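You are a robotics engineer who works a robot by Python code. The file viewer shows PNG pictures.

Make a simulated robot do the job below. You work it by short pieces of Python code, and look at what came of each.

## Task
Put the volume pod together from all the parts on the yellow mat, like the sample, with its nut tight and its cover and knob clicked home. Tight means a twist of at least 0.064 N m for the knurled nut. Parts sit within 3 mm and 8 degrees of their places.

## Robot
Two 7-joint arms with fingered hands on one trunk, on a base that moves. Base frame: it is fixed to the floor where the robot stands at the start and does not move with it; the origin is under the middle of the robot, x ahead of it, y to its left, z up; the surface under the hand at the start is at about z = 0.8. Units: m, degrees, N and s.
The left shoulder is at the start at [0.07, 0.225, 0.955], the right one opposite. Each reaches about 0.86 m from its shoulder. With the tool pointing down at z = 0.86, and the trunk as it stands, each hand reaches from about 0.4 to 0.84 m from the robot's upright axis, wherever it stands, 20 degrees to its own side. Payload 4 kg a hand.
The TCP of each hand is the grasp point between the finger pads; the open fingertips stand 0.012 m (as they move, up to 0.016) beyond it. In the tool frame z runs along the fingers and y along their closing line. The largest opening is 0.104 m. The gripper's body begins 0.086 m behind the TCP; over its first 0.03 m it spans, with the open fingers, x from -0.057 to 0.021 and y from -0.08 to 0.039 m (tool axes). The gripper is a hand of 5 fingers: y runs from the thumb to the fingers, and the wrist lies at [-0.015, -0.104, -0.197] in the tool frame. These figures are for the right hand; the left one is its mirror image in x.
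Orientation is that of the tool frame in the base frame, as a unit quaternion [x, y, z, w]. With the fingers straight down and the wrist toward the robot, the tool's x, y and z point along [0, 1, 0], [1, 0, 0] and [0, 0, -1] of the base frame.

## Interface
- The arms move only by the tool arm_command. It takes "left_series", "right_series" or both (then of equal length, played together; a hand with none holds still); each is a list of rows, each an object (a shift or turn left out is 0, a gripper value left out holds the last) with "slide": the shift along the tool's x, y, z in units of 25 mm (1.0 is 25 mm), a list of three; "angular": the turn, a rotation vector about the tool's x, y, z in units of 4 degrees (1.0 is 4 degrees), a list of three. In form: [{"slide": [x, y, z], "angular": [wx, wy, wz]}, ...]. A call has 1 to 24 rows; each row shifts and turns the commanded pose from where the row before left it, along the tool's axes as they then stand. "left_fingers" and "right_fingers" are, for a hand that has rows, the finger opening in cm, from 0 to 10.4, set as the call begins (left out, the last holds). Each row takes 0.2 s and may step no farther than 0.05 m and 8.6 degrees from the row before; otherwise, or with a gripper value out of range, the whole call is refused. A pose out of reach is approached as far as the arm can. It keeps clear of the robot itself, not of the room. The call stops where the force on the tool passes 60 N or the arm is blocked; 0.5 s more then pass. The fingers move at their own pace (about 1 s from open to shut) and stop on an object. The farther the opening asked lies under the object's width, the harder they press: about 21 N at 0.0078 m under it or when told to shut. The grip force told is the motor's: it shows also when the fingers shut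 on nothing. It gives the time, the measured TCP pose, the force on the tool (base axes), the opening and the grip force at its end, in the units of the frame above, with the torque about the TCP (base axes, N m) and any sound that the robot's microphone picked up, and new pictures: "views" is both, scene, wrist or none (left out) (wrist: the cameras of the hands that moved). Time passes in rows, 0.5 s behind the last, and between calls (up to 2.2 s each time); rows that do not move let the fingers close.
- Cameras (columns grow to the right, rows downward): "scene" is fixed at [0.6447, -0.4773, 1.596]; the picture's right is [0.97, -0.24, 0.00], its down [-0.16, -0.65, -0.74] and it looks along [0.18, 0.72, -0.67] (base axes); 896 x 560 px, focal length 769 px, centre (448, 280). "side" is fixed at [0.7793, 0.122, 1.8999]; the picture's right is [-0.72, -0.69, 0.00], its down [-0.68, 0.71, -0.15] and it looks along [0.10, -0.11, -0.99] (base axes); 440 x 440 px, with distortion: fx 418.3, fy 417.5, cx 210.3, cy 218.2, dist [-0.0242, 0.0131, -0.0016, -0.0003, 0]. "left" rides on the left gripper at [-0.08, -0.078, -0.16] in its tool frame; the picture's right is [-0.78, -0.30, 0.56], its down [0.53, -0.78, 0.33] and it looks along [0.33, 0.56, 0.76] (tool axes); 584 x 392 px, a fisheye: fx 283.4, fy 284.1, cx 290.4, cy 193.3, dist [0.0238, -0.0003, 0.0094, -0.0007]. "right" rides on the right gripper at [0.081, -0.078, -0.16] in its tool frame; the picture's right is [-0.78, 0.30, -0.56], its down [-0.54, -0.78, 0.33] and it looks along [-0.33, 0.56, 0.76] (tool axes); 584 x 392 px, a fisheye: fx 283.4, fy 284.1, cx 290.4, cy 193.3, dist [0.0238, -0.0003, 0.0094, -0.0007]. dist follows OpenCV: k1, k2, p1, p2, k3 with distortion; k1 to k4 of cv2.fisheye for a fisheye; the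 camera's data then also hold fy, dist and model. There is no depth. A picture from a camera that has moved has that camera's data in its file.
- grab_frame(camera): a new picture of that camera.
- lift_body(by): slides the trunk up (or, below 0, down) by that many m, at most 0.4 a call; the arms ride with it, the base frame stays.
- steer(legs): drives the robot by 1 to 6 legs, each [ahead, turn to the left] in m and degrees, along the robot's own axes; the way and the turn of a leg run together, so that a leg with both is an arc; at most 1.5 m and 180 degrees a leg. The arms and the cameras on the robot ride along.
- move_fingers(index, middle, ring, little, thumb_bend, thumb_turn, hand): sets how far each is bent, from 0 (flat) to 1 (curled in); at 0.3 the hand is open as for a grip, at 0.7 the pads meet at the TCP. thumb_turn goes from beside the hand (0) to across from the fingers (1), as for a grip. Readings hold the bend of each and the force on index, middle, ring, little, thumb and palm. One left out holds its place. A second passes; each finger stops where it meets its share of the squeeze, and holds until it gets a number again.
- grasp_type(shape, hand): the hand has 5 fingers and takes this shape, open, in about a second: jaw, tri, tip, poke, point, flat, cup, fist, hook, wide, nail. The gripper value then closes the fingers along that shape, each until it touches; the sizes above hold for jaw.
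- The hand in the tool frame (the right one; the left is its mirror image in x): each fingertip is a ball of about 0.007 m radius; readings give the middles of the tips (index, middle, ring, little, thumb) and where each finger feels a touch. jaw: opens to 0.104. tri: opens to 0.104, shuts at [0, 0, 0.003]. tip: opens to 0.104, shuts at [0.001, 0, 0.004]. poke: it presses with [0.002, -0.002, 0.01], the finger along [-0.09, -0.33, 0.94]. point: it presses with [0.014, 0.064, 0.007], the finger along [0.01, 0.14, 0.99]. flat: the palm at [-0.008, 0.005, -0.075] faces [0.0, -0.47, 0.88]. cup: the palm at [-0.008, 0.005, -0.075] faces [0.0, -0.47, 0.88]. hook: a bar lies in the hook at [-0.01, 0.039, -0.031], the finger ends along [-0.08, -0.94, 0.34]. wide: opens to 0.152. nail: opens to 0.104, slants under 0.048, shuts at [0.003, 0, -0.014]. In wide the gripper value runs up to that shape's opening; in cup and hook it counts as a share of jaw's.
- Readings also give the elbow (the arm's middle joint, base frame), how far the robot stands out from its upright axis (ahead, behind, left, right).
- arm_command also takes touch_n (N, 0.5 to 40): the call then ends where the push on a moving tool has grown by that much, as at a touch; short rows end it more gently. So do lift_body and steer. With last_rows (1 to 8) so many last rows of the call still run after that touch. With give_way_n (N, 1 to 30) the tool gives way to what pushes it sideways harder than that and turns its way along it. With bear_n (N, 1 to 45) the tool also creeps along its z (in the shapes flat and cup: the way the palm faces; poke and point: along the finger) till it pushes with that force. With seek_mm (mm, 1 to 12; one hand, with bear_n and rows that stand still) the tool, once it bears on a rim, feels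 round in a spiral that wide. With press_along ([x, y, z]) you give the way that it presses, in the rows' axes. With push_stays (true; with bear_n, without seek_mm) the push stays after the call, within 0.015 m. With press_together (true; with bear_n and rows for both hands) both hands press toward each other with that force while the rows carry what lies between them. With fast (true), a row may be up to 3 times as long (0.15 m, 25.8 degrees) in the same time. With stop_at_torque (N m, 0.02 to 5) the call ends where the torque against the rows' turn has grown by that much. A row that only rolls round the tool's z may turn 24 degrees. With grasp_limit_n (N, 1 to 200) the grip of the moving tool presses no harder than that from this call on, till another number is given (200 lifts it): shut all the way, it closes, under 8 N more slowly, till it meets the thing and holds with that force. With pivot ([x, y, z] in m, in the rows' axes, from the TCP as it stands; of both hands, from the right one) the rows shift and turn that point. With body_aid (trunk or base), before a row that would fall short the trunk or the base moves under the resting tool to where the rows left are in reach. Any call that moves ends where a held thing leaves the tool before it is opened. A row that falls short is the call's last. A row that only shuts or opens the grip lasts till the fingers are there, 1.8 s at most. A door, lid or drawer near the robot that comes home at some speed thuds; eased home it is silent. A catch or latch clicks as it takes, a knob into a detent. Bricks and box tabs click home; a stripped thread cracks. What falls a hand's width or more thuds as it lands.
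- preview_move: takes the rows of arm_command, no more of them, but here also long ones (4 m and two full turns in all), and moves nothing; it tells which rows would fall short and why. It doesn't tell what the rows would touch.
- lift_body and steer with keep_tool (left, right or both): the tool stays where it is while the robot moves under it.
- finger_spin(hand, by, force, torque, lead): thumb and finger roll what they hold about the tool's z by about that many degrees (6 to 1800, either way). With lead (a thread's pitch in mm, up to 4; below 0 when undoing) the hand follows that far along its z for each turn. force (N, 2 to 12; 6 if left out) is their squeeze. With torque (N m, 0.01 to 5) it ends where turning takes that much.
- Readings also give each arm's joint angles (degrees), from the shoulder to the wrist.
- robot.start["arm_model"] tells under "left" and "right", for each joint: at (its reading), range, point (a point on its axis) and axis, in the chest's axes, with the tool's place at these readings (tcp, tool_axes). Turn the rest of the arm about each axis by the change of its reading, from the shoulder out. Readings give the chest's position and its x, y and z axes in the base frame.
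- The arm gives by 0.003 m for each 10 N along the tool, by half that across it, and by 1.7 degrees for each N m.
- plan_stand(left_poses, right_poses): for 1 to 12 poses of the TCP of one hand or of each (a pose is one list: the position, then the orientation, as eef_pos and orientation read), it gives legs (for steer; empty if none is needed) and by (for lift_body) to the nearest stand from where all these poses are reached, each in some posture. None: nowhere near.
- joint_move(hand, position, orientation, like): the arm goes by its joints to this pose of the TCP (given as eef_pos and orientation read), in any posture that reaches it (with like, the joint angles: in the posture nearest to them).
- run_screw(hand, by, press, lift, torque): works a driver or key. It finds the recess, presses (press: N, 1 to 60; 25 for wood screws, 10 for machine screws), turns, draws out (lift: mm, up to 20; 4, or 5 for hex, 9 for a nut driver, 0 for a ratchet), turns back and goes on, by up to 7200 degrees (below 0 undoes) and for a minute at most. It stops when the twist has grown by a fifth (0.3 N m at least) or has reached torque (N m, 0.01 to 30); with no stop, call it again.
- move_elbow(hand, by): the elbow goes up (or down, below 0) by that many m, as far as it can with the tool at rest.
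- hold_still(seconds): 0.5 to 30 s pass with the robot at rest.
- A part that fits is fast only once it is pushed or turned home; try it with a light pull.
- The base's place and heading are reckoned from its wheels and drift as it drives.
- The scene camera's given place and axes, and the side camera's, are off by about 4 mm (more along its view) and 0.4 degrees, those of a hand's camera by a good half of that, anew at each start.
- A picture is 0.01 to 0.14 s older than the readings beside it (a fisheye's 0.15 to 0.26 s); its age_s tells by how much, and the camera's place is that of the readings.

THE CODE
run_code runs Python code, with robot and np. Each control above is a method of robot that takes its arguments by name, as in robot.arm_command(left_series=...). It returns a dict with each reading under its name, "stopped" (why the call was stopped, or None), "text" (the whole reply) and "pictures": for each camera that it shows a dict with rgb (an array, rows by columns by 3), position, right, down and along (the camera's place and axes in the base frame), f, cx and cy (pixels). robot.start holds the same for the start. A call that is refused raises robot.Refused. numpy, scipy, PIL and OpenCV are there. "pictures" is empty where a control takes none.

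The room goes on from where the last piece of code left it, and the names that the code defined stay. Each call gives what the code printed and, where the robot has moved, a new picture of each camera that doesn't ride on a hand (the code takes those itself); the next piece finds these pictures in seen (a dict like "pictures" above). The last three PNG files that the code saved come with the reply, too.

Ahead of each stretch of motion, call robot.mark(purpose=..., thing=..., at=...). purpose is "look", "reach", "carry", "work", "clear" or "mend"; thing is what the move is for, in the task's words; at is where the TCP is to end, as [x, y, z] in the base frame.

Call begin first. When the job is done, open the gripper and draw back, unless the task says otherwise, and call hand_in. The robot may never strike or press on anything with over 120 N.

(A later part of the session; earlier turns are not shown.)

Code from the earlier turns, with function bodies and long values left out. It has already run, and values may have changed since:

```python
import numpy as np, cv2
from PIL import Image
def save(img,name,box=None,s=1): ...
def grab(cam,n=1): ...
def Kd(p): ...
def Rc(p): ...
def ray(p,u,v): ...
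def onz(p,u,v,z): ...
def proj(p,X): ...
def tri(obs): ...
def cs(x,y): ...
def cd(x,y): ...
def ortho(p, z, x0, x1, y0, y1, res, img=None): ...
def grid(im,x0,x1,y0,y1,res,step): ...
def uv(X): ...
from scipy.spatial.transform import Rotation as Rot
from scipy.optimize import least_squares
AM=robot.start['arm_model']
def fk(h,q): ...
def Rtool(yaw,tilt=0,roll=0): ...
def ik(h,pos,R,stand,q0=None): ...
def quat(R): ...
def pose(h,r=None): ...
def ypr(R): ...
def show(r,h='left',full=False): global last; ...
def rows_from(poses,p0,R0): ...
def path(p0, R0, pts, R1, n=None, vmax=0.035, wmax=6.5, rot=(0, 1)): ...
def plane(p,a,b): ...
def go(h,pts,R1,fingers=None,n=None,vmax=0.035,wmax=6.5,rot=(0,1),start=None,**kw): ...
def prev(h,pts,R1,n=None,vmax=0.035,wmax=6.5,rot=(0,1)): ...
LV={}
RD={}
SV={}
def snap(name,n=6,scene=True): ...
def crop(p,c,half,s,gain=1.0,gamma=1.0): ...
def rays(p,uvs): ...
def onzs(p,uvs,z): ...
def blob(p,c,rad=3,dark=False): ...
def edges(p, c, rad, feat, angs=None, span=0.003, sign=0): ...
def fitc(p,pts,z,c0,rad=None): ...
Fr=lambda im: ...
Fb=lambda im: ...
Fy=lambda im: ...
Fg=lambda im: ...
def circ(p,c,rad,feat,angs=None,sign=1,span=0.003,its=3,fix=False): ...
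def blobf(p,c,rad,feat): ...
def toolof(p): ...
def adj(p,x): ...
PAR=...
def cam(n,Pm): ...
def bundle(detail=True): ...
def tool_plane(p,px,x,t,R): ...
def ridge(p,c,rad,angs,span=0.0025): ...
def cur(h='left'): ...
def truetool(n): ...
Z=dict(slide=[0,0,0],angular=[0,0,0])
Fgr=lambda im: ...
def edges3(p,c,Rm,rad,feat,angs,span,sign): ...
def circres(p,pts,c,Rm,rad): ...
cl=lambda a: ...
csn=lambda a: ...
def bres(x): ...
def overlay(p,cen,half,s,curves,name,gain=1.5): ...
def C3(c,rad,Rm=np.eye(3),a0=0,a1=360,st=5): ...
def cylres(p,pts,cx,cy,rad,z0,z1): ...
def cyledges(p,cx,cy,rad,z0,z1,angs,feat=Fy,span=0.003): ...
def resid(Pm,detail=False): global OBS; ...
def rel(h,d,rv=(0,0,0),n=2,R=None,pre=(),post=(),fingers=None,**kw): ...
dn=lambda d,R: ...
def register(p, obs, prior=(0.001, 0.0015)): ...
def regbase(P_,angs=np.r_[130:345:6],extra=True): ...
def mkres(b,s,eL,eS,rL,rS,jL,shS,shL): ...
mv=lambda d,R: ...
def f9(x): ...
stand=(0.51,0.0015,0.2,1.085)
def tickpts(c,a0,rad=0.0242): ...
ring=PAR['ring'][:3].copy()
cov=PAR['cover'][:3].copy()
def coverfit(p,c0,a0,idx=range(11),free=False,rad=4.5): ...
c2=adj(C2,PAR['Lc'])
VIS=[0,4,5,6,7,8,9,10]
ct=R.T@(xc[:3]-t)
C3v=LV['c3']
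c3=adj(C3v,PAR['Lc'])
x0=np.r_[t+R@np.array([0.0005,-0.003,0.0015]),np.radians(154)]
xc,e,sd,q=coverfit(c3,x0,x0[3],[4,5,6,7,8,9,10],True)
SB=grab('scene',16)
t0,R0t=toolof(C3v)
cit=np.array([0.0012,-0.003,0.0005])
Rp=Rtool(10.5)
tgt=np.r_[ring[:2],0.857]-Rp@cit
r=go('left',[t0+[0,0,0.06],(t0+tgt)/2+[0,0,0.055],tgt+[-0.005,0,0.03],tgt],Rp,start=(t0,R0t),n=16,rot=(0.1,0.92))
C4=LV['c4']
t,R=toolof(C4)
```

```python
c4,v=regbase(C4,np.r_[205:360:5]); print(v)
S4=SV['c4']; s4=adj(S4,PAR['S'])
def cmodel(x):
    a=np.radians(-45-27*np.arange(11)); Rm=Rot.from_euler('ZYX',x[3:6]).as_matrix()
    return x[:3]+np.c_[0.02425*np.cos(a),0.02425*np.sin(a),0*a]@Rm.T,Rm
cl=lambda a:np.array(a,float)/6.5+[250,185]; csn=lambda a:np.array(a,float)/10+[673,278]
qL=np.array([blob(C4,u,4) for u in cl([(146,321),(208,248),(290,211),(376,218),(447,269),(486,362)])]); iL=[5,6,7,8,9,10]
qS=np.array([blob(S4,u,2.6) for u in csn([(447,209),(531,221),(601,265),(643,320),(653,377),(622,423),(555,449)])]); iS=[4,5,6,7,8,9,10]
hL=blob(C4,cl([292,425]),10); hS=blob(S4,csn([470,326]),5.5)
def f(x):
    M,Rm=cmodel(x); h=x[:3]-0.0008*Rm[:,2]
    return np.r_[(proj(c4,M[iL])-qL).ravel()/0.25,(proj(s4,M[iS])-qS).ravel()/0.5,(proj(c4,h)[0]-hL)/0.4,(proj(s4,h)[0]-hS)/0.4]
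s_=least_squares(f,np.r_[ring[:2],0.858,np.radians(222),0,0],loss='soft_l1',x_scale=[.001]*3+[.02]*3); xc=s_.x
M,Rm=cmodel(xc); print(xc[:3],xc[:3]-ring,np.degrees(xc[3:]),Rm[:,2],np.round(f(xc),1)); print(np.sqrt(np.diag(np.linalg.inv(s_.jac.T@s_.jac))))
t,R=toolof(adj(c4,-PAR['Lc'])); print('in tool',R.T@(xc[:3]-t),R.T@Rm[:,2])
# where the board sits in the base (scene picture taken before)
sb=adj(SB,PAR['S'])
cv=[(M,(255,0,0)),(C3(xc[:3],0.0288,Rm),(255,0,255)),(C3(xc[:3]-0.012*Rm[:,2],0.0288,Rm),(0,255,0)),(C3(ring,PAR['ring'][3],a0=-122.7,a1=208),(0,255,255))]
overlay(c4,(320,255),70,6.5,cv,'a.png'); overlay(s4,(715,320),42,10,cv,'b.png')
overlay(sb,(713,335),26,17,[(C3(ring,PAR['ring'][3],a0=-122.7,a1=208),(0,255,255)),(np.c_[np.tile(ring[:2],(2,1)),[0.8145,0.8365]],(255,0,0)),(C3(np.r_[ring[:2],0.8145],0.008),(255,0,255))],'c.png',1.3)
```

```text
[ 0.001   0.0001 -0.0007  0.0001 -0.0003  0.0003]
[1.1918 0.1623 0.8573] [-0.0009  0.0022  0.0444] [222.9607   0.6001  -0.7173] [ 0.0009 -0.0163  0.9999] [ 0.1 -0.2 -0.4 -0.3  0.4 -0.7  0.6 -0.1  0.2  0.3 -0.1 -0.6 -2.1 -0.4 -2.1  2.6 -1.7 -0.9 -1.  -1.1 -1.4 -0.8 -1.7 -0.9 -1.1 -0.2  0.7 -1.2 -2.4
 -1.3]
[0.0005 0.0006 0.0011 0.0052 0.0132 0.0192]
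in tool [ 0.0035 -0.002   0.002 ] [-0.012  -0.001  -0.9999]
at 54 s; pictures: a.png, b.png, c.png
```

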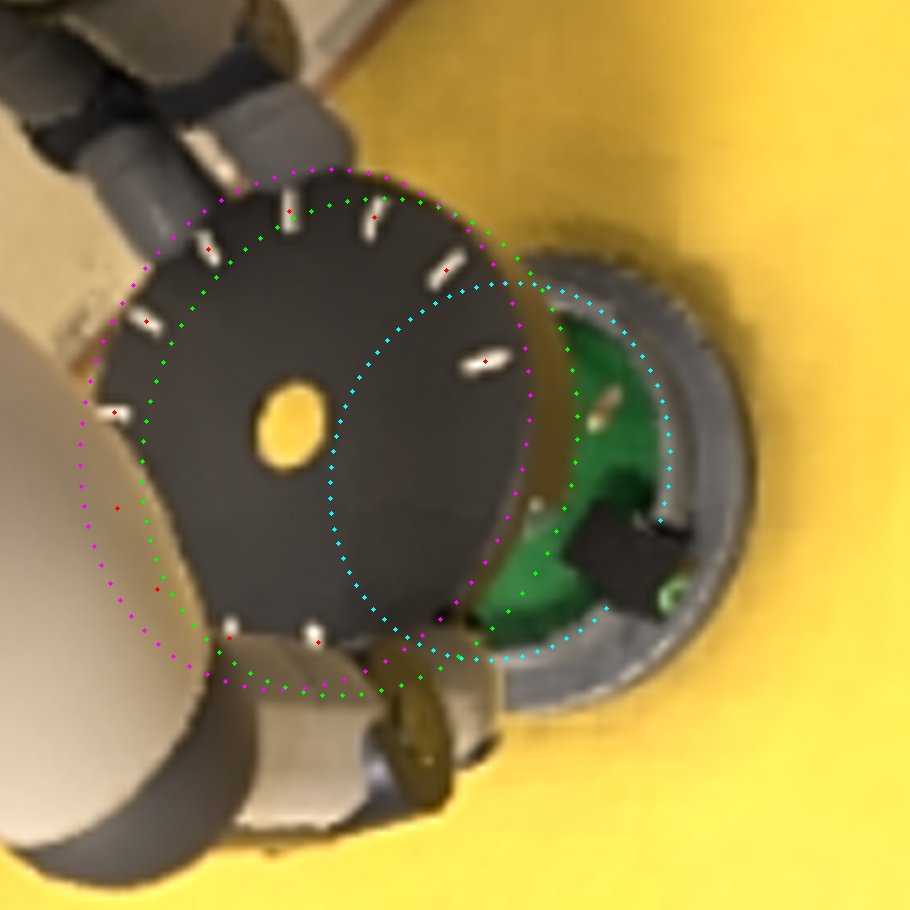

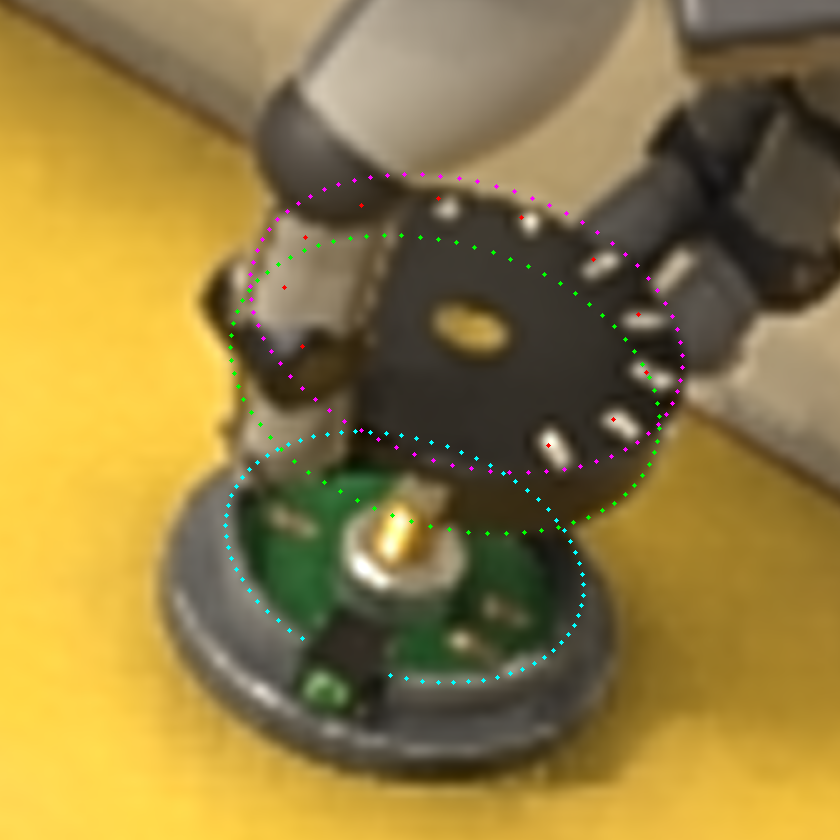

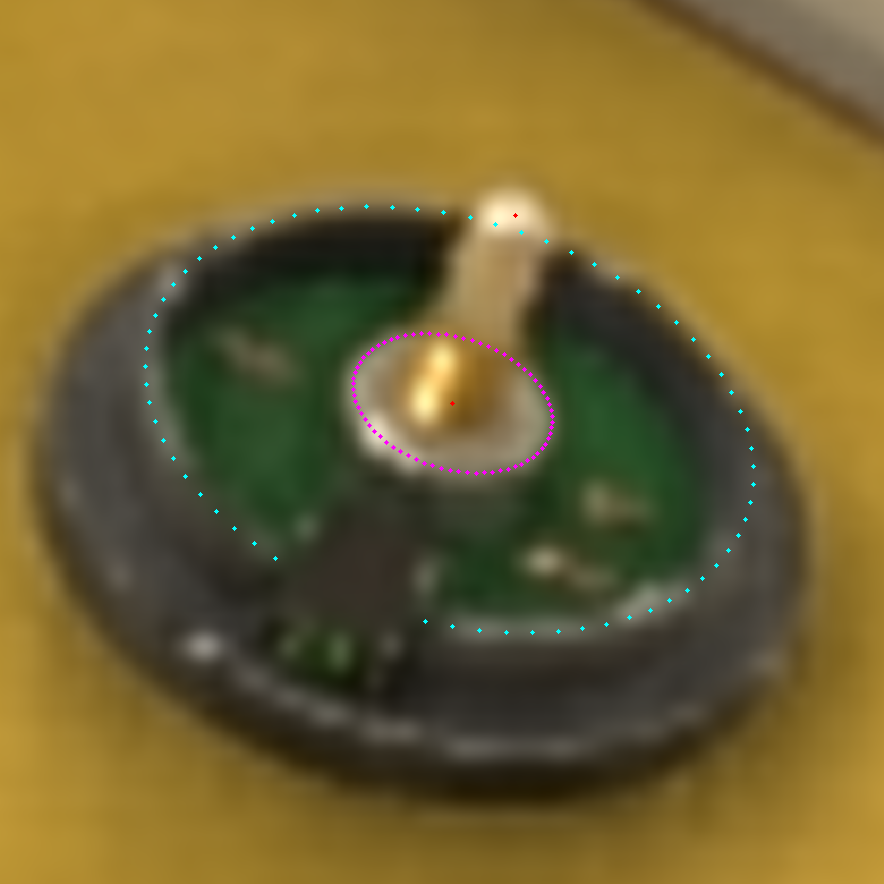

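```python
def joint(P_,S_,qL,iL,qS,iS,hL,hS,x0,angs,ringangs=None,extra=None):
    q0=adj(P_,PAR['Lc']); s=adj(S_,PAR['S']); q=q0
    sc=blobf(P_,proj(q0,PAR['screw'])[0],8,Fb)
    for it in range(2):
        pts=cyledges(q,*ring[:2],*PAR['fl'],angs,Fr,0.003)
        rp=ridge(q,ring,PAR['ring'][3],ringangs,0.0015) if ringangs is not None else None
        def f(x):
            c=adj(q0,x[6:12]); M,Rm=cmodel(x); h=x[:3]-0.0008*Rm[:,2]
            o=[(proj(c,M[iL])-qL).ravel()/0.25,(proj(s,M[iS])-qS).ravel()/0.5,cylres(c,pts,*ring[:2],*PAR['fl'])/0.7,(proj(c,PAR['screw'])[0]-sc)/0.6,x[6:12]/np.r_[[.0008]*3,[.0015]*3]]
            if hL is not None: o.append((proj(c,h)[0]-hL)/0.4)
            if hS is not None: o.append((proj(s,h)[0]-hS)/0.4)
            if rp is not None and len(rp): o.append(circres(c,rp,ring,np.eye(3),PAR['ring'][3])/0.7)
            if extra: o.append(extra(x,c,s))
            return np.concatenate(o)
        s_=least_squares(f,np.r_[x0[:6],np.zeros(6)],loss='soft_l1',x_scale=[.001]*3+[.02]*3+[.001]*6); q=adj(q0,s_.x[6:])
    x=s_.x; print('cover-ring',x[:3]-ring,'z',round(x[2],4),np.degrees(x[3:6]).round(1),'axis',cmodel(x)[1][:,2],'v',x[6:],'sd',np.sqrt(np.diag(np.linalg.inv(s_.jac.T@s_.jac)))[:3]); print(np.round(f(x),1))
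    return x,q,s
xc,c4,s4=joint(C4,S4,qL,iL,qS,iS,hL,hS,xc,np.r_[205:360:5],np.r_[-115:-20:8])
```

```text
cover-ring [-0.0007  0.0017  0.0446] z 0.8575 [222.9   0.2  -0.8] axis [ 0.0069 -0.0117  0.9999] v [ 0.0014 -0.0003  0.0001  0.0005 -0.0002 -0.0005] sd [0.0005 0.0006 0.001 ]
[-0.1  0.  -0.4 -0.3  0.4 -0.8  0.7 -0.2  0.2  0.3 -0.2 -0.3 -1.4 -0.  -1.4  3.  -1.  -0.5 -0.3 -0.7 -0.7 -0.4 -0.9 -0.6 -0.4 -0.1 -0.4 -0.5 -0.4
 -0.4 -0.4 -0.4  0.1 -0.3  0.2  0.  -0.   0.1  0.2  0.3  0.9  1.   1.3  1.8 -3.4 -2.2 -1.9 -0.2  2.5 -1.2  2.5  0.3  0.   0.6  0.2 -0.6  2.8 -1.
  0.2  1.7 -0.4  0.1  0.3 -0.2 -0.3  0.4 -0.9 -1.5 -1.   0.1  0.2 -0.1  0.2  0.3  0.2  0.4 -0.2  0.9 -1.2  1.1]
at 54 s; pictures: none, as the robot has not moved
```

```python
robot.mark(purpose='carry',thing='cover onto the base',at=[1.196,0.158,0.819])
r=rel('left',[0.0007,-0.0016,-0.0175],rv=(0,0,-0.6),n=5,touch_n=2.5)
snap('c5',12); C5=LV['c5']; S5=SV['c5']; t,R=toolof(C5); print(t,ypr(R))
qL5=np.array([blob(C5,u,4) for u in qL]); s5=adj(S5,PAR['S'])
x0=xc[:6]+[0.0007,-0.0016,-0.0175,0,0,0]
qS5=np.array([blob(S5,u,2.6) for u in proj(s5,cmodel(x0)[0][iS])])
x5,c5,s5=joint(C5,S5,qL5,iL,qS5,iS,None,None,x0,np.r_[215:335:5],np.r_[-115:-50:8])
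Image.fromarray(crop(C5,(320,255),70,6.5,1.6)).save('a.png')
Image.fromarray(crop(S5,(715,325),36,12,1.6)).save('b.png')
```

```text
t 55.0 stop None | pos [1.1967 0.1579 0.8436] ypr [9.98 0.01 0.16] F [-0.3, 0.2, -1.1] M [-0.01, -0.03, -0.01] w 0.0465 grip 14.9 [7.3, 7.6, 0.0, 0.1, 15.1, 0.0]
   ["left joints allow a turn about the tool's z of: [100.0, -80.0]"]
[1.1977 0.1592 0.8407] [10.04  0.24  0.21]
cover-ring [-0.0002 -0.0007  0.0281] z 0.841 [222.4  -0.3   0.2] axis [0.0007 0.0063 1.    ] v [ 0.0013  0.0005 -0.0021  0.0006 -0.0011 -0.0002] sd [0.0006 0.0007 0.0011]
[-0.2  0.3 -0.3 -0.1  0.2 -0.6  0.5 -0.6  0.1  0.2 -0.4  0.1 -0.7  0.3 -0.7  0.1  0.1 -0.2 -0.3  0.4 -0.9 -0.2  0.2  0.1 -0.2  0.  -0.4 -0.3 -0.6
 -0.3 -0.9 -0.7 -0.6 -0.5 -0.4 -0.4 -0.6 -0.4  1.1  1.8  1.2  4.2 -2.5 -3.6 -2.  -0.8 -0.2 -0.  -0.6  0.5  0.9  1.   1.6  0.6 -2.6  0.4 -0.7 -0.2
  1.2  1.5  1.9 -2.   2.   2.2  1.2  1.1]
at 55 s; pictures: scene, side, a.png, b.png
```

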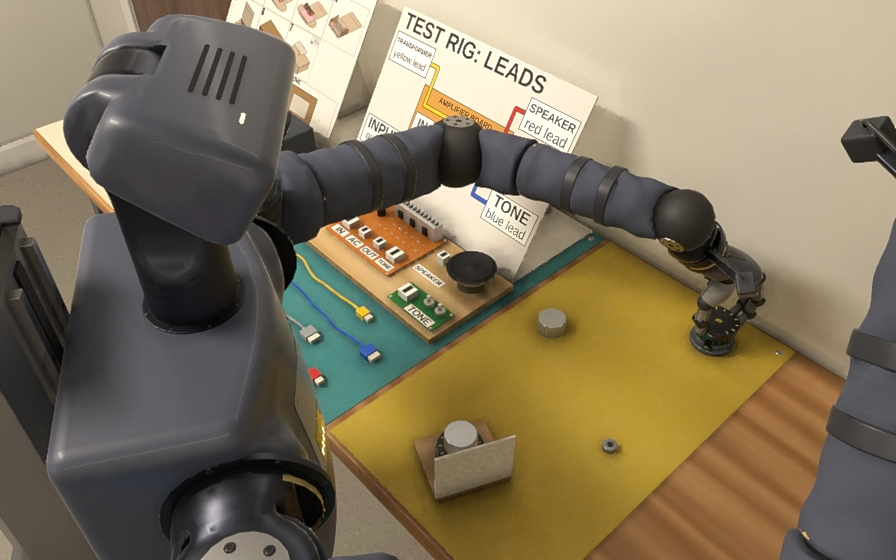

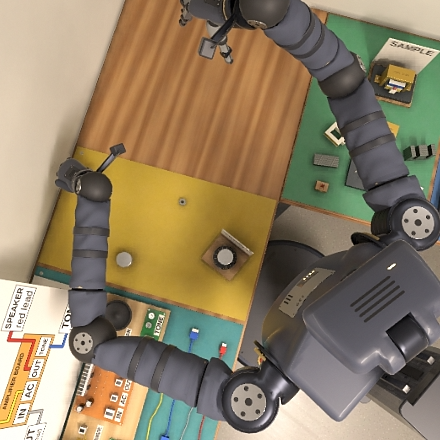

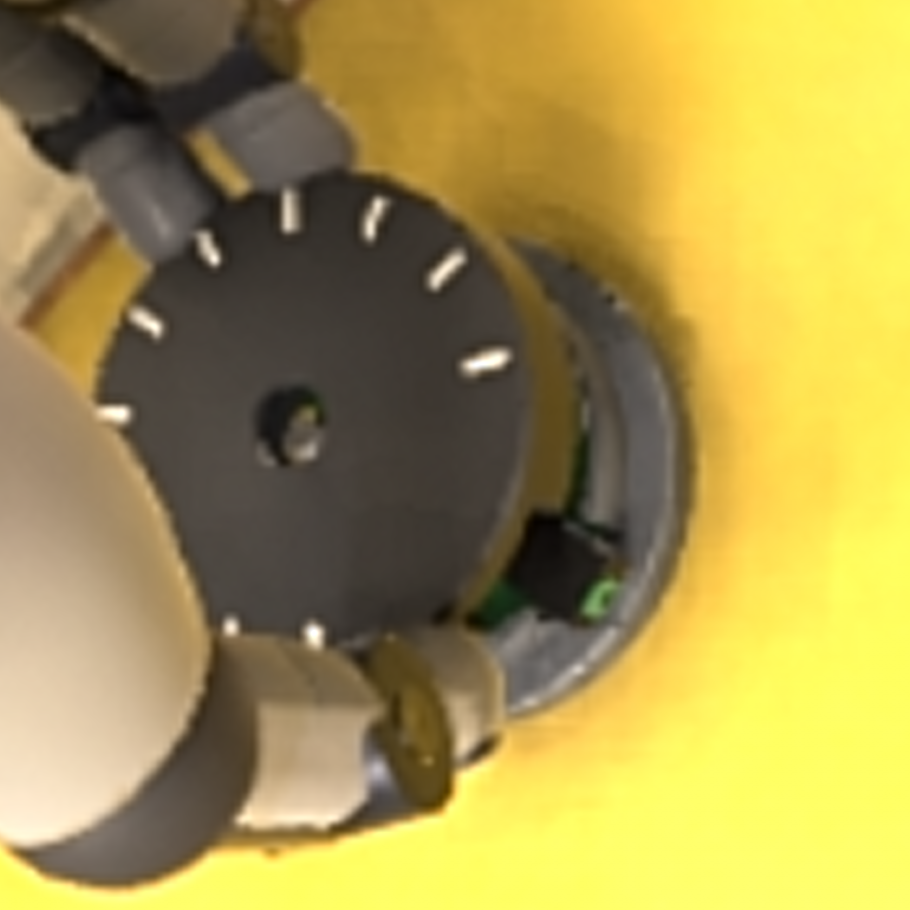

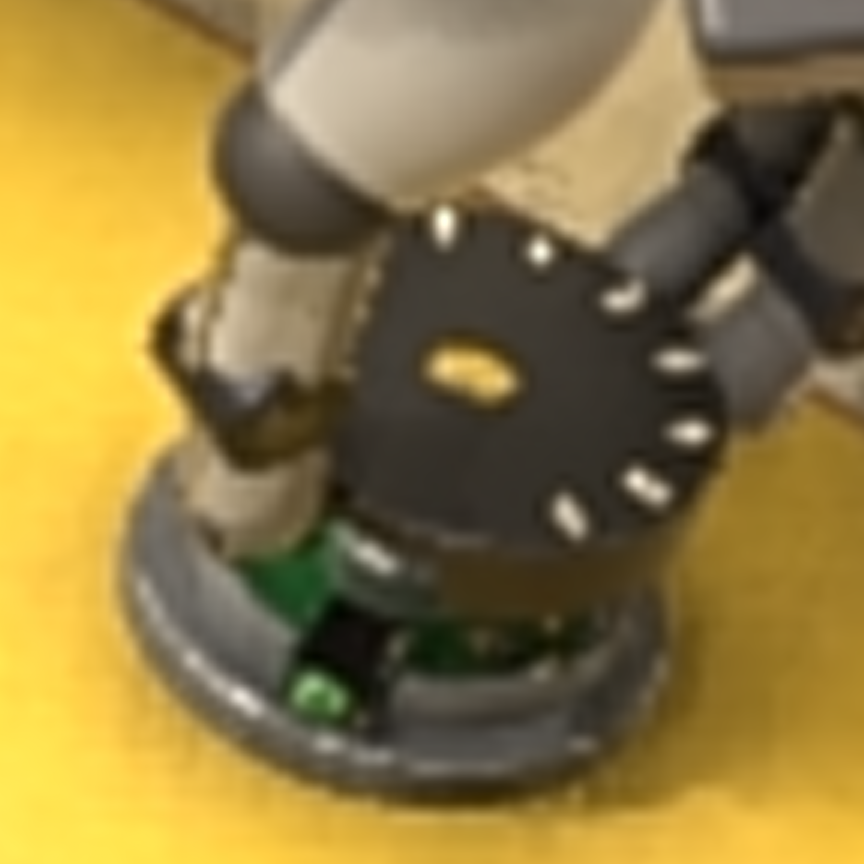

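```python
R=pose('left')[1]
r=robot.arm_command(left_series=[mv([0.0001,0.0004,-0.002],R)]+[dn(0.003,R)]*3+[dn(0.0015,R)]*10,touch_n=3.0); show(r); print(r['left_fingertips'])
def lookcover(name,x0):
    snap(name,12); P_=LV[name]; S_=SV[name]; t,R=toolof(P_); print(t,ypr(R))
    qL_=np.array([blob(P_,u,4.5) for u in qL]); s=adj(S_,PAR['S']); print('ticks moved',(qL_-qL).mean(0))
    qS_=np.array([blob(S_,u,2.6) for u in proj(s,cmodel(x0)[0][iS])])
    Image.fromarray(crop(P_,(312,255),62,7.5,1.7)).save('a.png')
    Image.fromarray(crop(S_,(715,330),32,14,1.7)).save('b.png')
    return joint(P_,S_,qL_,iL,qS_,iS,None,None,x0,np.r_[215:320:5])
dz=pose('left')[0][2]-RD['c5']['left_eef_pos'][2]; print(dz)
x6,c6,s6=lookcover('c6',x5[:6]+[0,0.0004,dz,0,0,0])
```

```text
t 58.3 stop stopped in row 14 (left hand): the force on the tool changed by as much as was asked; the commanded pose now lies on the row's line, as far along as the tool got | pos [1.1968 0.1581 0.8203] ypr [9.98 0.01 0.16] F [0.1, -1.6, -0.3] M [0.04, -0.03, -0.02] w 0.0469 grip 15.6 [7.5, 7.6, 0.0, 0.0, 14.7, 0.0]
   ["left joints allow a turn about the tool's z of: [100.0, -80.0]", 'heard: snap', "stopped in row 14 (left hand): the force on the tool changed by as much as was asked; the commanded pose now lies on the row's line, as far along as the tool got"]
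[[-0.009, 0.027, 0.0039], [0.0086, 0.029, 0.0037], [0.0257, -0.004, -0.0658], [0.0372, -0.0048, -0.071], [-0.0006, -0.0357, 0.0036]]
-0.023299999999999987
[1.1959 0.1574 0.8189] [9.9  0.18 0.24]
ticks moved [-0.2434  0.0732]
cover-ring [-0.0004 -0.0005  0.0058] z 0.8187 [222.3  -0.2  -0.3] axis [ 0.0063 -0.0016  1.    ] v [0.0001 0.     0.0001 0.0001 0.     0.0004] sd [0.0006 0.0007 0.0012]
[ 0.1  0.4 -0.1 -0.   0.2 -0.7 -0.4  0.9 -0.4  0.2  0.4 -0.3  0.5  0.6  6.4 -2.1  0.1 -0.1 -5.   8.3  1.   0.3 -0.6 -0.5  0.3 -0.2 -0.1  0.  -0.2
  0.2 -0.  -0.1 -0.  -0.3 -0.2 -0.3  0.1 -0.   1.6  0.9  1.   0.4 -4.5 -3.3 -2.2 -1.  -0.1 -1.   0.8  0.1  0.   0.2  0.1  0.   0.3]
at 58 s; pictures: scene, side, a.png, b.png
```

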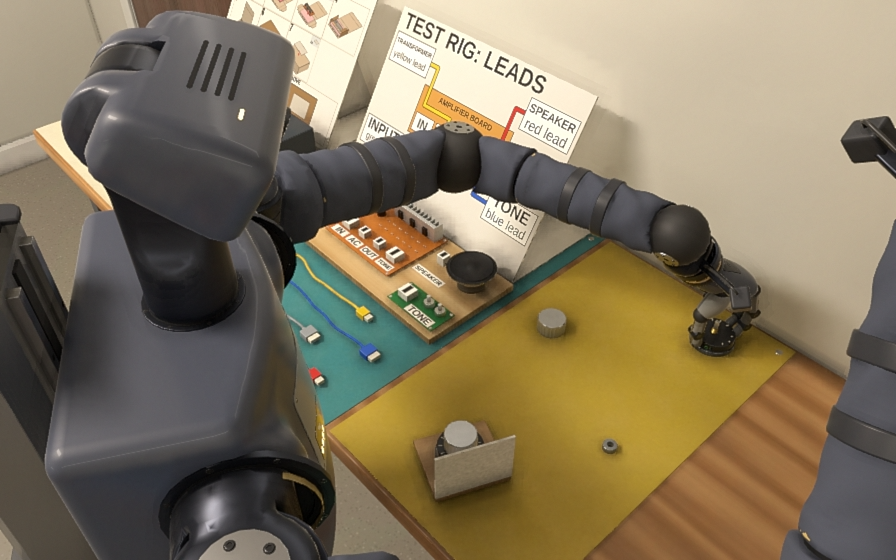

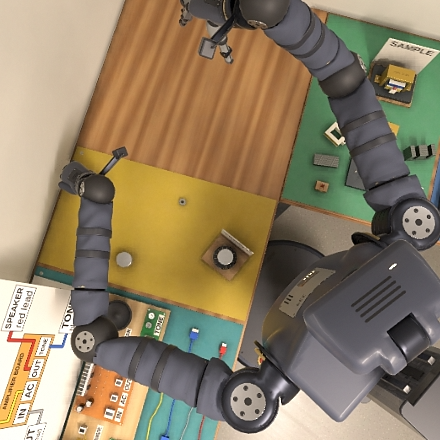

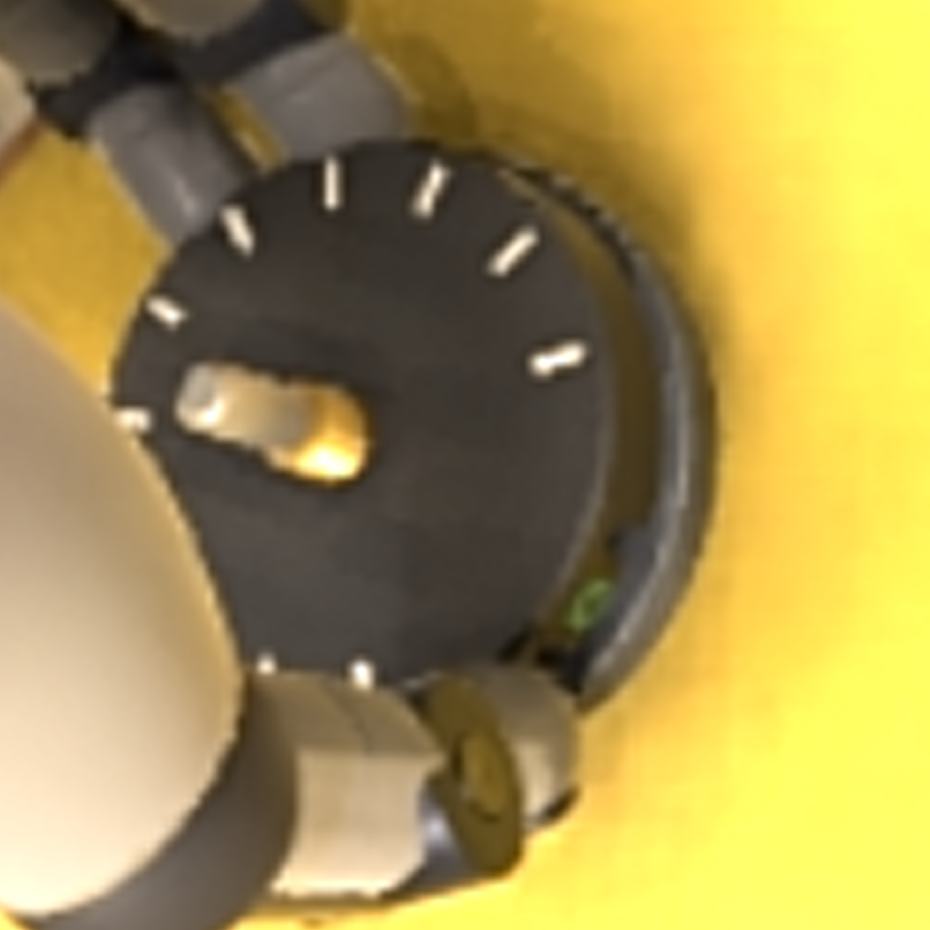

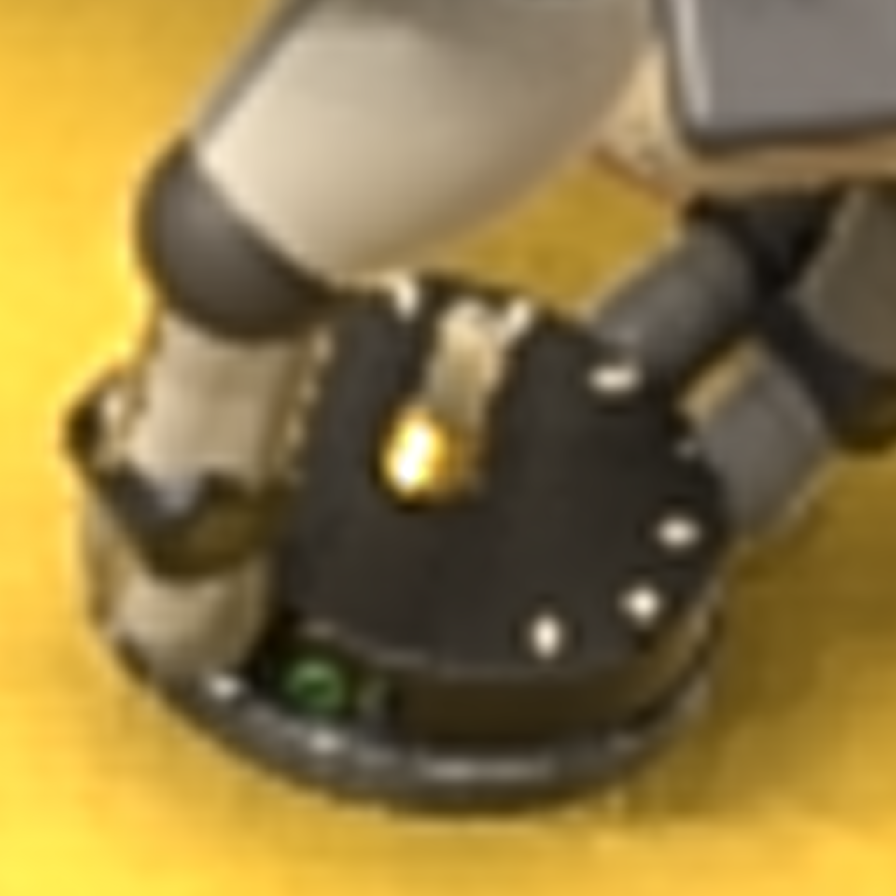

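```python
robot.mark(purpose='work',thing='press the cover home',at=[1.196,0.158,0.817])
R=pose('left')[1]
r=robot.arm_command(left_series=[dn(0.001,R)]*7,touch_n=10.0); show(r); print(r['left_fingertips'])
x7,c7,s7=lookcover('c7',x6[:6]+[0,0,-0.001,0,0,0])
```

```text
t 60.0 stop None | pos [1.1965 0.1578 0.8195] ypr [10.07  0.32 -0.03] F [-1.3, -2.4, 7.9] M [0.02, 0.01, 0.02] w 0.0471 grip 15.3 [7.1, 7.4, 0.0, 0.0, 16.0, 0.0]
   ["left joints allow a turn about the tool's z of: [100.0, -80.0]"]
[[-0.009, 0.027, 0.0039], [0.0082, 0.0285, 0.0035], [0.0257, -0.004, -0.0658], [0.0372, -0.0048, -0.071], [-0.0005, -0.0356, 0.0033]]
[1.1971 0.1578 0.8178] [9.9  0.39 0.06]
ticks moved [-0.9799 -0.193 ]
cover-ring [-0.0003 -0.0006  0.0056] z 0.8185 [222.3   0.    0.5] axis [-0.0066  0.007   1.    ] v [ 0.0006  0.0008  0.0001  0.0005 -0.0003  0.0003] sd [0.0006 0.0007 0.0012]
[-0.2 -0.1  0.3  0.8  0.3 -1.1 -0.7  0.8 -0.6  0.1  0.7 -0.2 -0.1  0.5  6.9 -1.4  1.  -0.2 -4.8  7.   0.6  0.2 -0.2 -0.4  0.5 -0.1 -0.3 -0.4 -0.2
  0.  -0.2 -0.1 -0.1  0.  -0.   0.1  0.1  0.5  1.5  2.4  2.2 -4.4 -4.5 -3.3 -2.1 -0.6 -0.3 -0.6  1.8  0.8  1.   0.1  0.4 -0.2  0.2]
at 60 s; pictures: scene, side, a.png, b.png
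```

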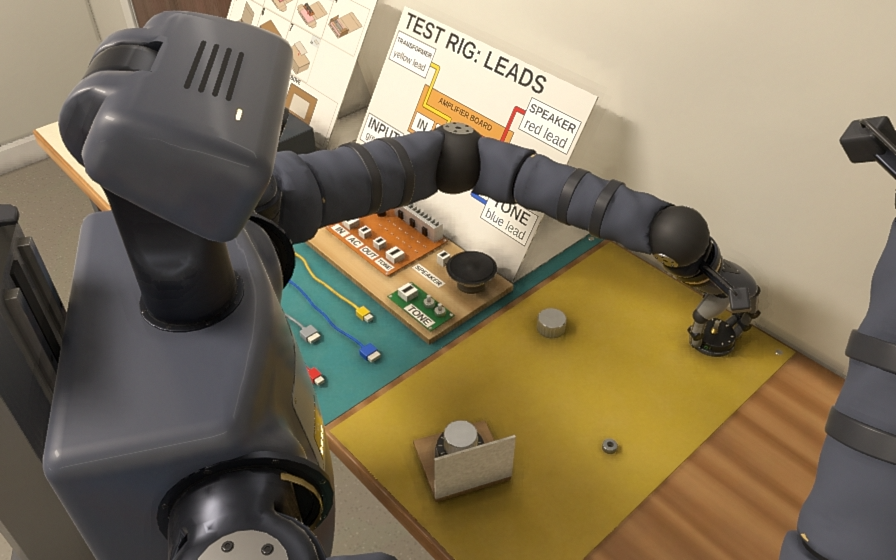

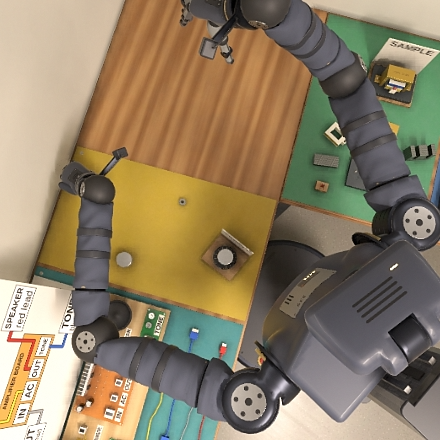

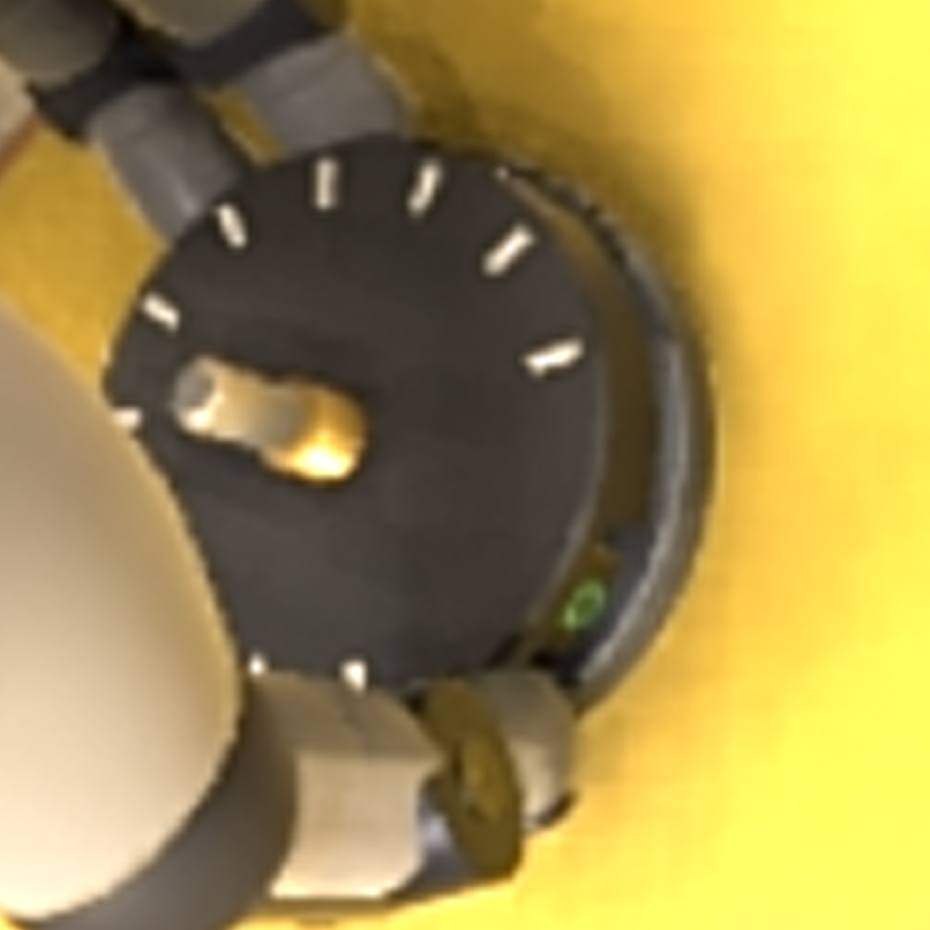

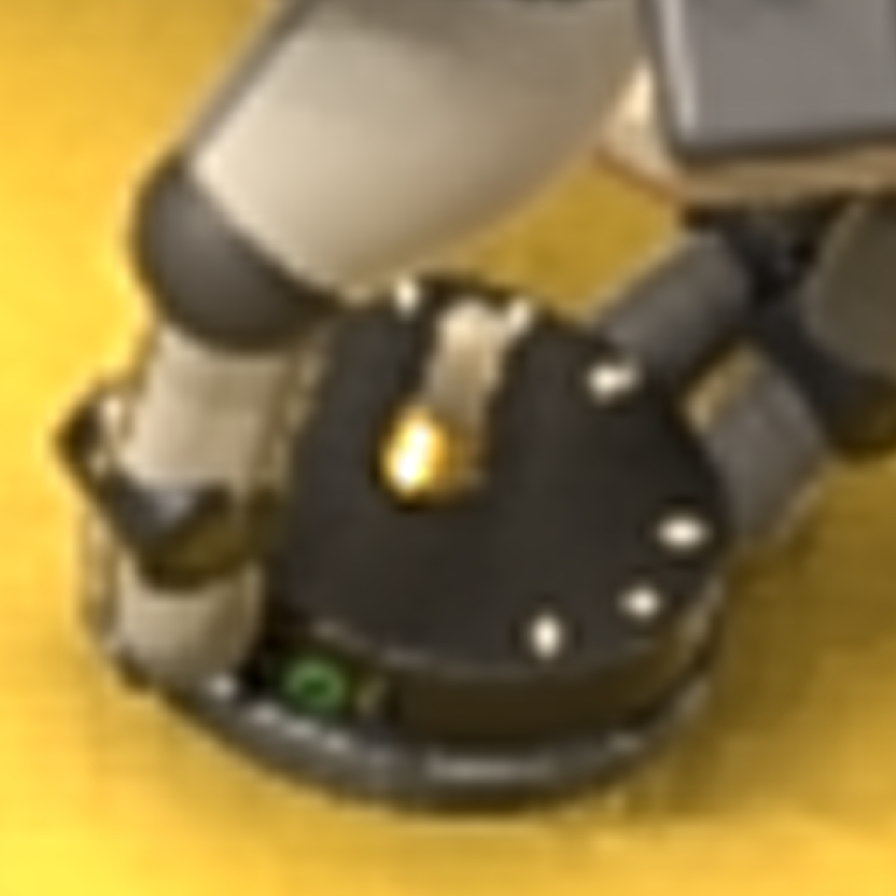

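```python
robot.mark(purpose='work',thing='light pull on the cover',at=[1.196,0.158,0.824])
R=pose('left')[1]
r=robot.arm_command(left_series=[dn(-0.004,R),dn(-0.004,R),dn(-0.003,R)]); show(r)
snap('c8',10); print(toolof(LV['c8'])[0])
Image.fromarray(np.hstack([crop(LV[k],(322,255),50,5,1.7) for k in ('c7','c8')])).save('a.png')
Image.fromarray(np.hstack([crop(SV[k],(715,332),28,9,1.7) for k in ('c7','c8')])).save('b.png')
for y,tl in [(55,30),(65,30),(70,25),(60,40)]:
    print(y,tl,*ik('right',(1.186,0.140,0.828),Rtool(y,tl),stand,r['right_joint angles']))
    p0,R0_=pose('right'); ps=path(p0,R0_,[(1.12,-0.05,1.0),(1.17,0.11,0.88),(1.186,0.140,0.828)],Rtool(y,tl),n=20)
    print(robot.preview_move(right_series=rows_from(ps,p0,R0_))['text'])
```

```text
t 61.1 stop None | pos [1.1973 0.1603 0.8247] ypr [10.14  0.01  0.16] F [-0.4, -0.3, -2.8] M [-0.02, 0.04, 0.0] w 0.0468 grip 15.1 [7.0, 7.8, 0.0, 0.0, 14.5, 0.0]
   ["left joints allow a turn about the tool's z of: [100.0, -80.0]"]
[1.1972 0.1597 0.8216]
55 30 [ 53.   2. -48.  64.  59. -37. -22.] 0.0 [ 0.8529 -0.2182  0.8976]
every row is in reach
right fingertips at the last pose, as now bent (base frame): [[1.211, 0.185, 0.853], [1.225, 0.177, 0.853], [1.238, 0.165, 0.857], [1.244, 0.147, 0.872], [1.157, 0.098, 0.796]]
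65 30 [ 53.  -4. -34.  55.  69. -48. -47.] 0.0 [ 0.8519 -0.1878  0.8995]
every row is in reach
right fingertips at the last pose, as now bent (base frame): [[1.203, 0.189, 0.853], [1.219, 0.183, 0.853], [1.233, 0.174, 0.856], [1.242, 0.157, 0.872], [1.165, 0.094, 0.796]]
70 25 [ 58.  -7. -32.  47.  69. -55. -52.] 0.0 [ 0.865  -0.1731  0.9242]
every row is in reach
right fingertips at the last pose, as now bent (base frame): [[1.199, 0.192, 0.849], [1.215, 0.188, 0.848], [1.231, 0.18, 0.852], [1.242, 0.166, 0.868], [1.168, 0.09, 0.8]]
60 40 [ 45.  -3. -32.  61.  72. -39. -51.] 0.0 [ 0.8266 -0.1949  0.8661]
every row is in reach
right fingertips at the last pose, as now bent (base frame): [[1.204, 0.183, 0.862], [1.219, 0.176, 0.862], [1.233, 0.165, 0.865], [1.239, 0.146, 0.878], [1.164, 0.102, 0.787]]
at 61 s; pictures: scene, side, a.png, b.png
```

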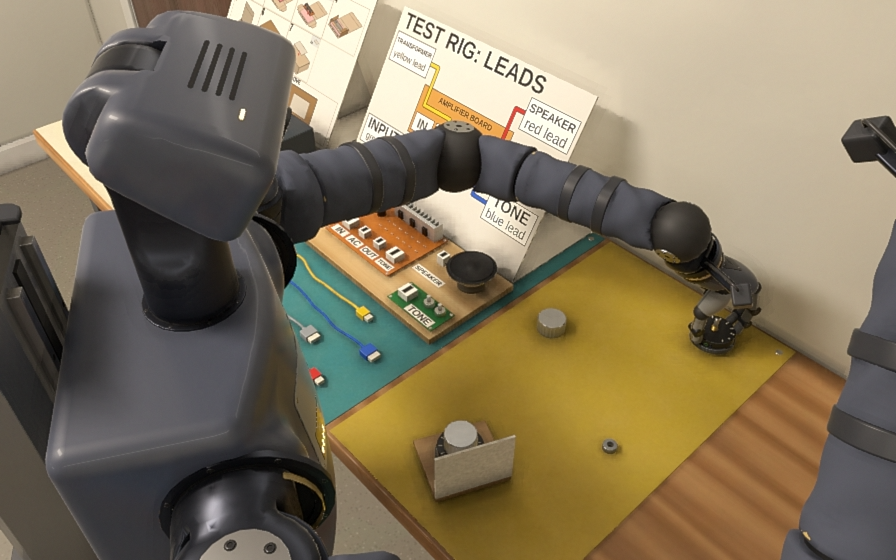

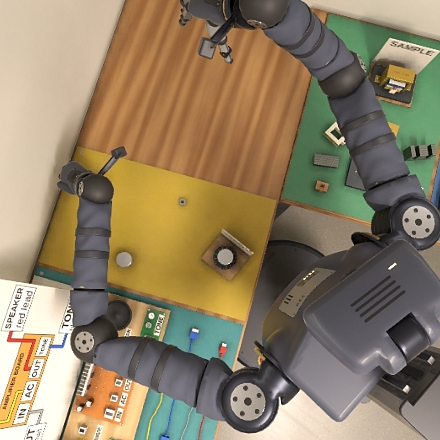

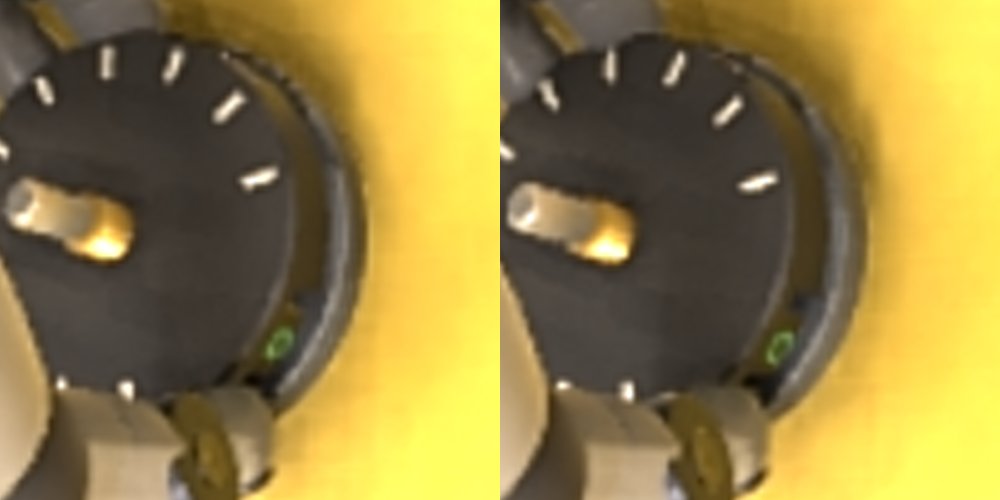

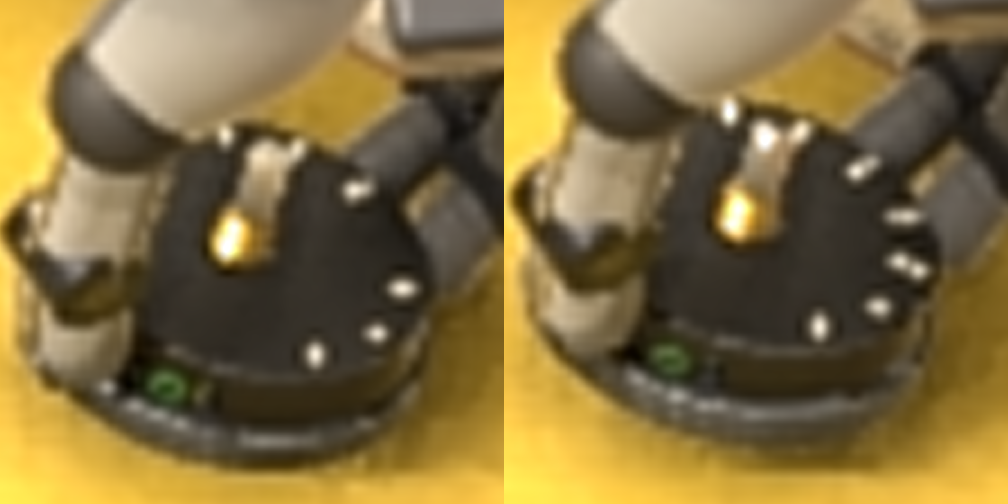

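```python
def ik_el(h,pos,R,stand,zel,q0):
    x,y,hd,zc=stand; Rb=Rot.from_euler('z',hd,degrees=True).as_matrix()
    p=Rb.T@(np.array(pos)-[x,y,zc]); Rr=Rb.T@R; rg=np.array(AM[h]['range']); q0=np.clip(np.array(q0,float),rg[:,0]+1,rg[:,1]-1)
    def f(q):
        a,b,pts=fk(h,q); return np.r_[(a-p)*1000,Rot.from_matrix(b@Rr.T).as_rotvec()*300,(pts[3][2]+zc-zel)*20]
    s=least_squares(f,q0,bounds=(rg[:,0],rg[:,1])); el=Rb@fk(h,s.x)[2][3]+[x,y,zc]; wr=Rb@fk(h,s.x)[2][5]+[x,y,zc]
    return np.round(s.x),round(np.linalg.norm(f(s.x)[:6]),1),el,wr
for pod in [(1.1927,0.160),(1.09,0.12)]:
    for y,tl in [(55,22),(65,22)]:
        Rr=Rtool(y,tl); tip=np.r_[np.array(pod)-0.022*np.array([np.cos(np.radians(y)),np.sin(np.radians(y))]),0.826]; tcp=tip-Rr@[0.014,0.063,0]
        q=ik('right',tcp,Rr,stand,r['right_joint angles']); print(pod,y,tl,tcp,*q)
        for zel in (0.95,1.0): print('    ',*ik_el('right',tcp,Rr,stand,zel,q[0]))
c1=cam('c1',PAR)
cn=lambda a:np.array(a,float)/24+[401,130]
top=cn([(200,395),(235,290),(320,205),(430,178),(540,205),(630,290),(665,395),(620,490),(540,555),(420,580),(300,555),(225,480)])
hole=cn([(312,375),(350,295),(430,268),(505,300),(538,375),(495,455),(420,485),(345,450)])
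for z in (0.803,0.8045,0.806): print(fitc(c1,top,z,np.array([.98,.026])),fitc(c1,hole,z,np.array([.98,.026])))
bot=cn([(300,620),(380,665),(480,680),(580,650),(660,570),(690,480)])
for z in (0.796,0.7975,0.799): print(fitc(c1,bot,z,np.array([.98,.026]),0.0092))
```

```text
(1.1927, 0.16) 55 22 [1.158  0.0861 0.8024] [ 51.  10. -49.  74.  56. -46. -15.] 0.0 [ 0.8426 -0.2628  0.8873]
     [ 64.  17. -73.  74.  67. -32.  -3.] 0.0 [ 0.8725 -0.3     0.95  ] [ 1.0725 -0.0623  0.9461]
     [ 75.  18. -91.  74.  73. -22.   5.] 0.0 [ 0.8889 -0.3071  1.    ] [ 1.0725 -0.0623  0.9461]
(1.1927, 0.16) 65 22 [1.1714 0.0812 0.8024] [ 51.   4. -38.  62.  67. -55. -41.] 0.0 [ 0.8476 -0.2316  0.8903]
     [ 64.  14. -68.  62.  91. -38. -36.] 0.0 [ 0.8767 -0.2815  0.95  ] [ 1.1129 -0.0798  0.9461]
     [ 75.  16. -89.  62. 112. -27. -40.] 0.0 [ 0.8926 -0.2921  1.    ] [ 1.1129 -0.0798  0.9461]
(1.09, 0.12) 55 22 [1.0553 0.0461 0.8024] [ 43.  25. -54. 103.  47. -48.   4.] 0.0 [ 0.7974 -0.3491  0.8695]
     [ 61.  32. -79. 103.  46. -34.  24.] 0.0 [ 0.8367 -0.383   0.95  ] [ 0.9698 -0.1023  0.9461]
     [ 73.  33. -93. 103.  40. -27.  39.] 0.0 [ 0.8555 -0.3861  1.    ] [ 0.9698 -0.1024  0.9461]
(1.09, 0.12) 65 22 [1.0687 0.0412 0.8024] [ 41.  21. -45.  95.  63. -53. -22.] 0.0 [ 0.7966 -0.3271  0.8573]
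     [ 61.  32. -75.  95.  74. -32. -10.] 0.0 [ 0.8391 -0.3791  0.95  ] [ 1.0102 -0.1198  0.9461]
     [ 73.  33. -91.  95.  78. -22.  -4.] 0.0 [ 0.8565 -0.3844  1.    ] [ 1.0102 -0.1198  0.9461]
(array([0.9803, 0.0243, 0.803 ]), np.float64(0.00880660250911992), np.float64(0.18794643766869257)) (array([0.9805, 0.0241, 0.803 ]), np.float64(0.00451012614757733), np.float64(0.13090444218083386))
(array([0.98  , 0.0251, 0.8045]), np.float64(0.008749494315994845), np.float64(0.18679619319418844)) (array([0.9802, 0.0249, 0.8045]), np.float64(0.004480849462959652), np.float64(0.130048343037066))
(array([0.9797, 0.0259, 0.806 ]), np.float64(0.008692386014906728), np.float64(0.18564638881676895)) (array([0.9799, 0.0257, 0.806 ]), np.float64(0.004451572836080882), np.float64(0.12919234349965297))
(array([0.98  , 0.0243, 0.796 ]), np.float64(0.0092), np.float64(0.11722195088009757))
(array([0.9798, 0.025 , 0.7975]), np.float64(0.0092), np.float64(0.1250097181789457))
(array([0.9795, 0.0257, 0.799 ]), np.float64(0.0092), np.float64(0.13286200576087537))
at 61 s; pictures: none, as the robot has not moved
```

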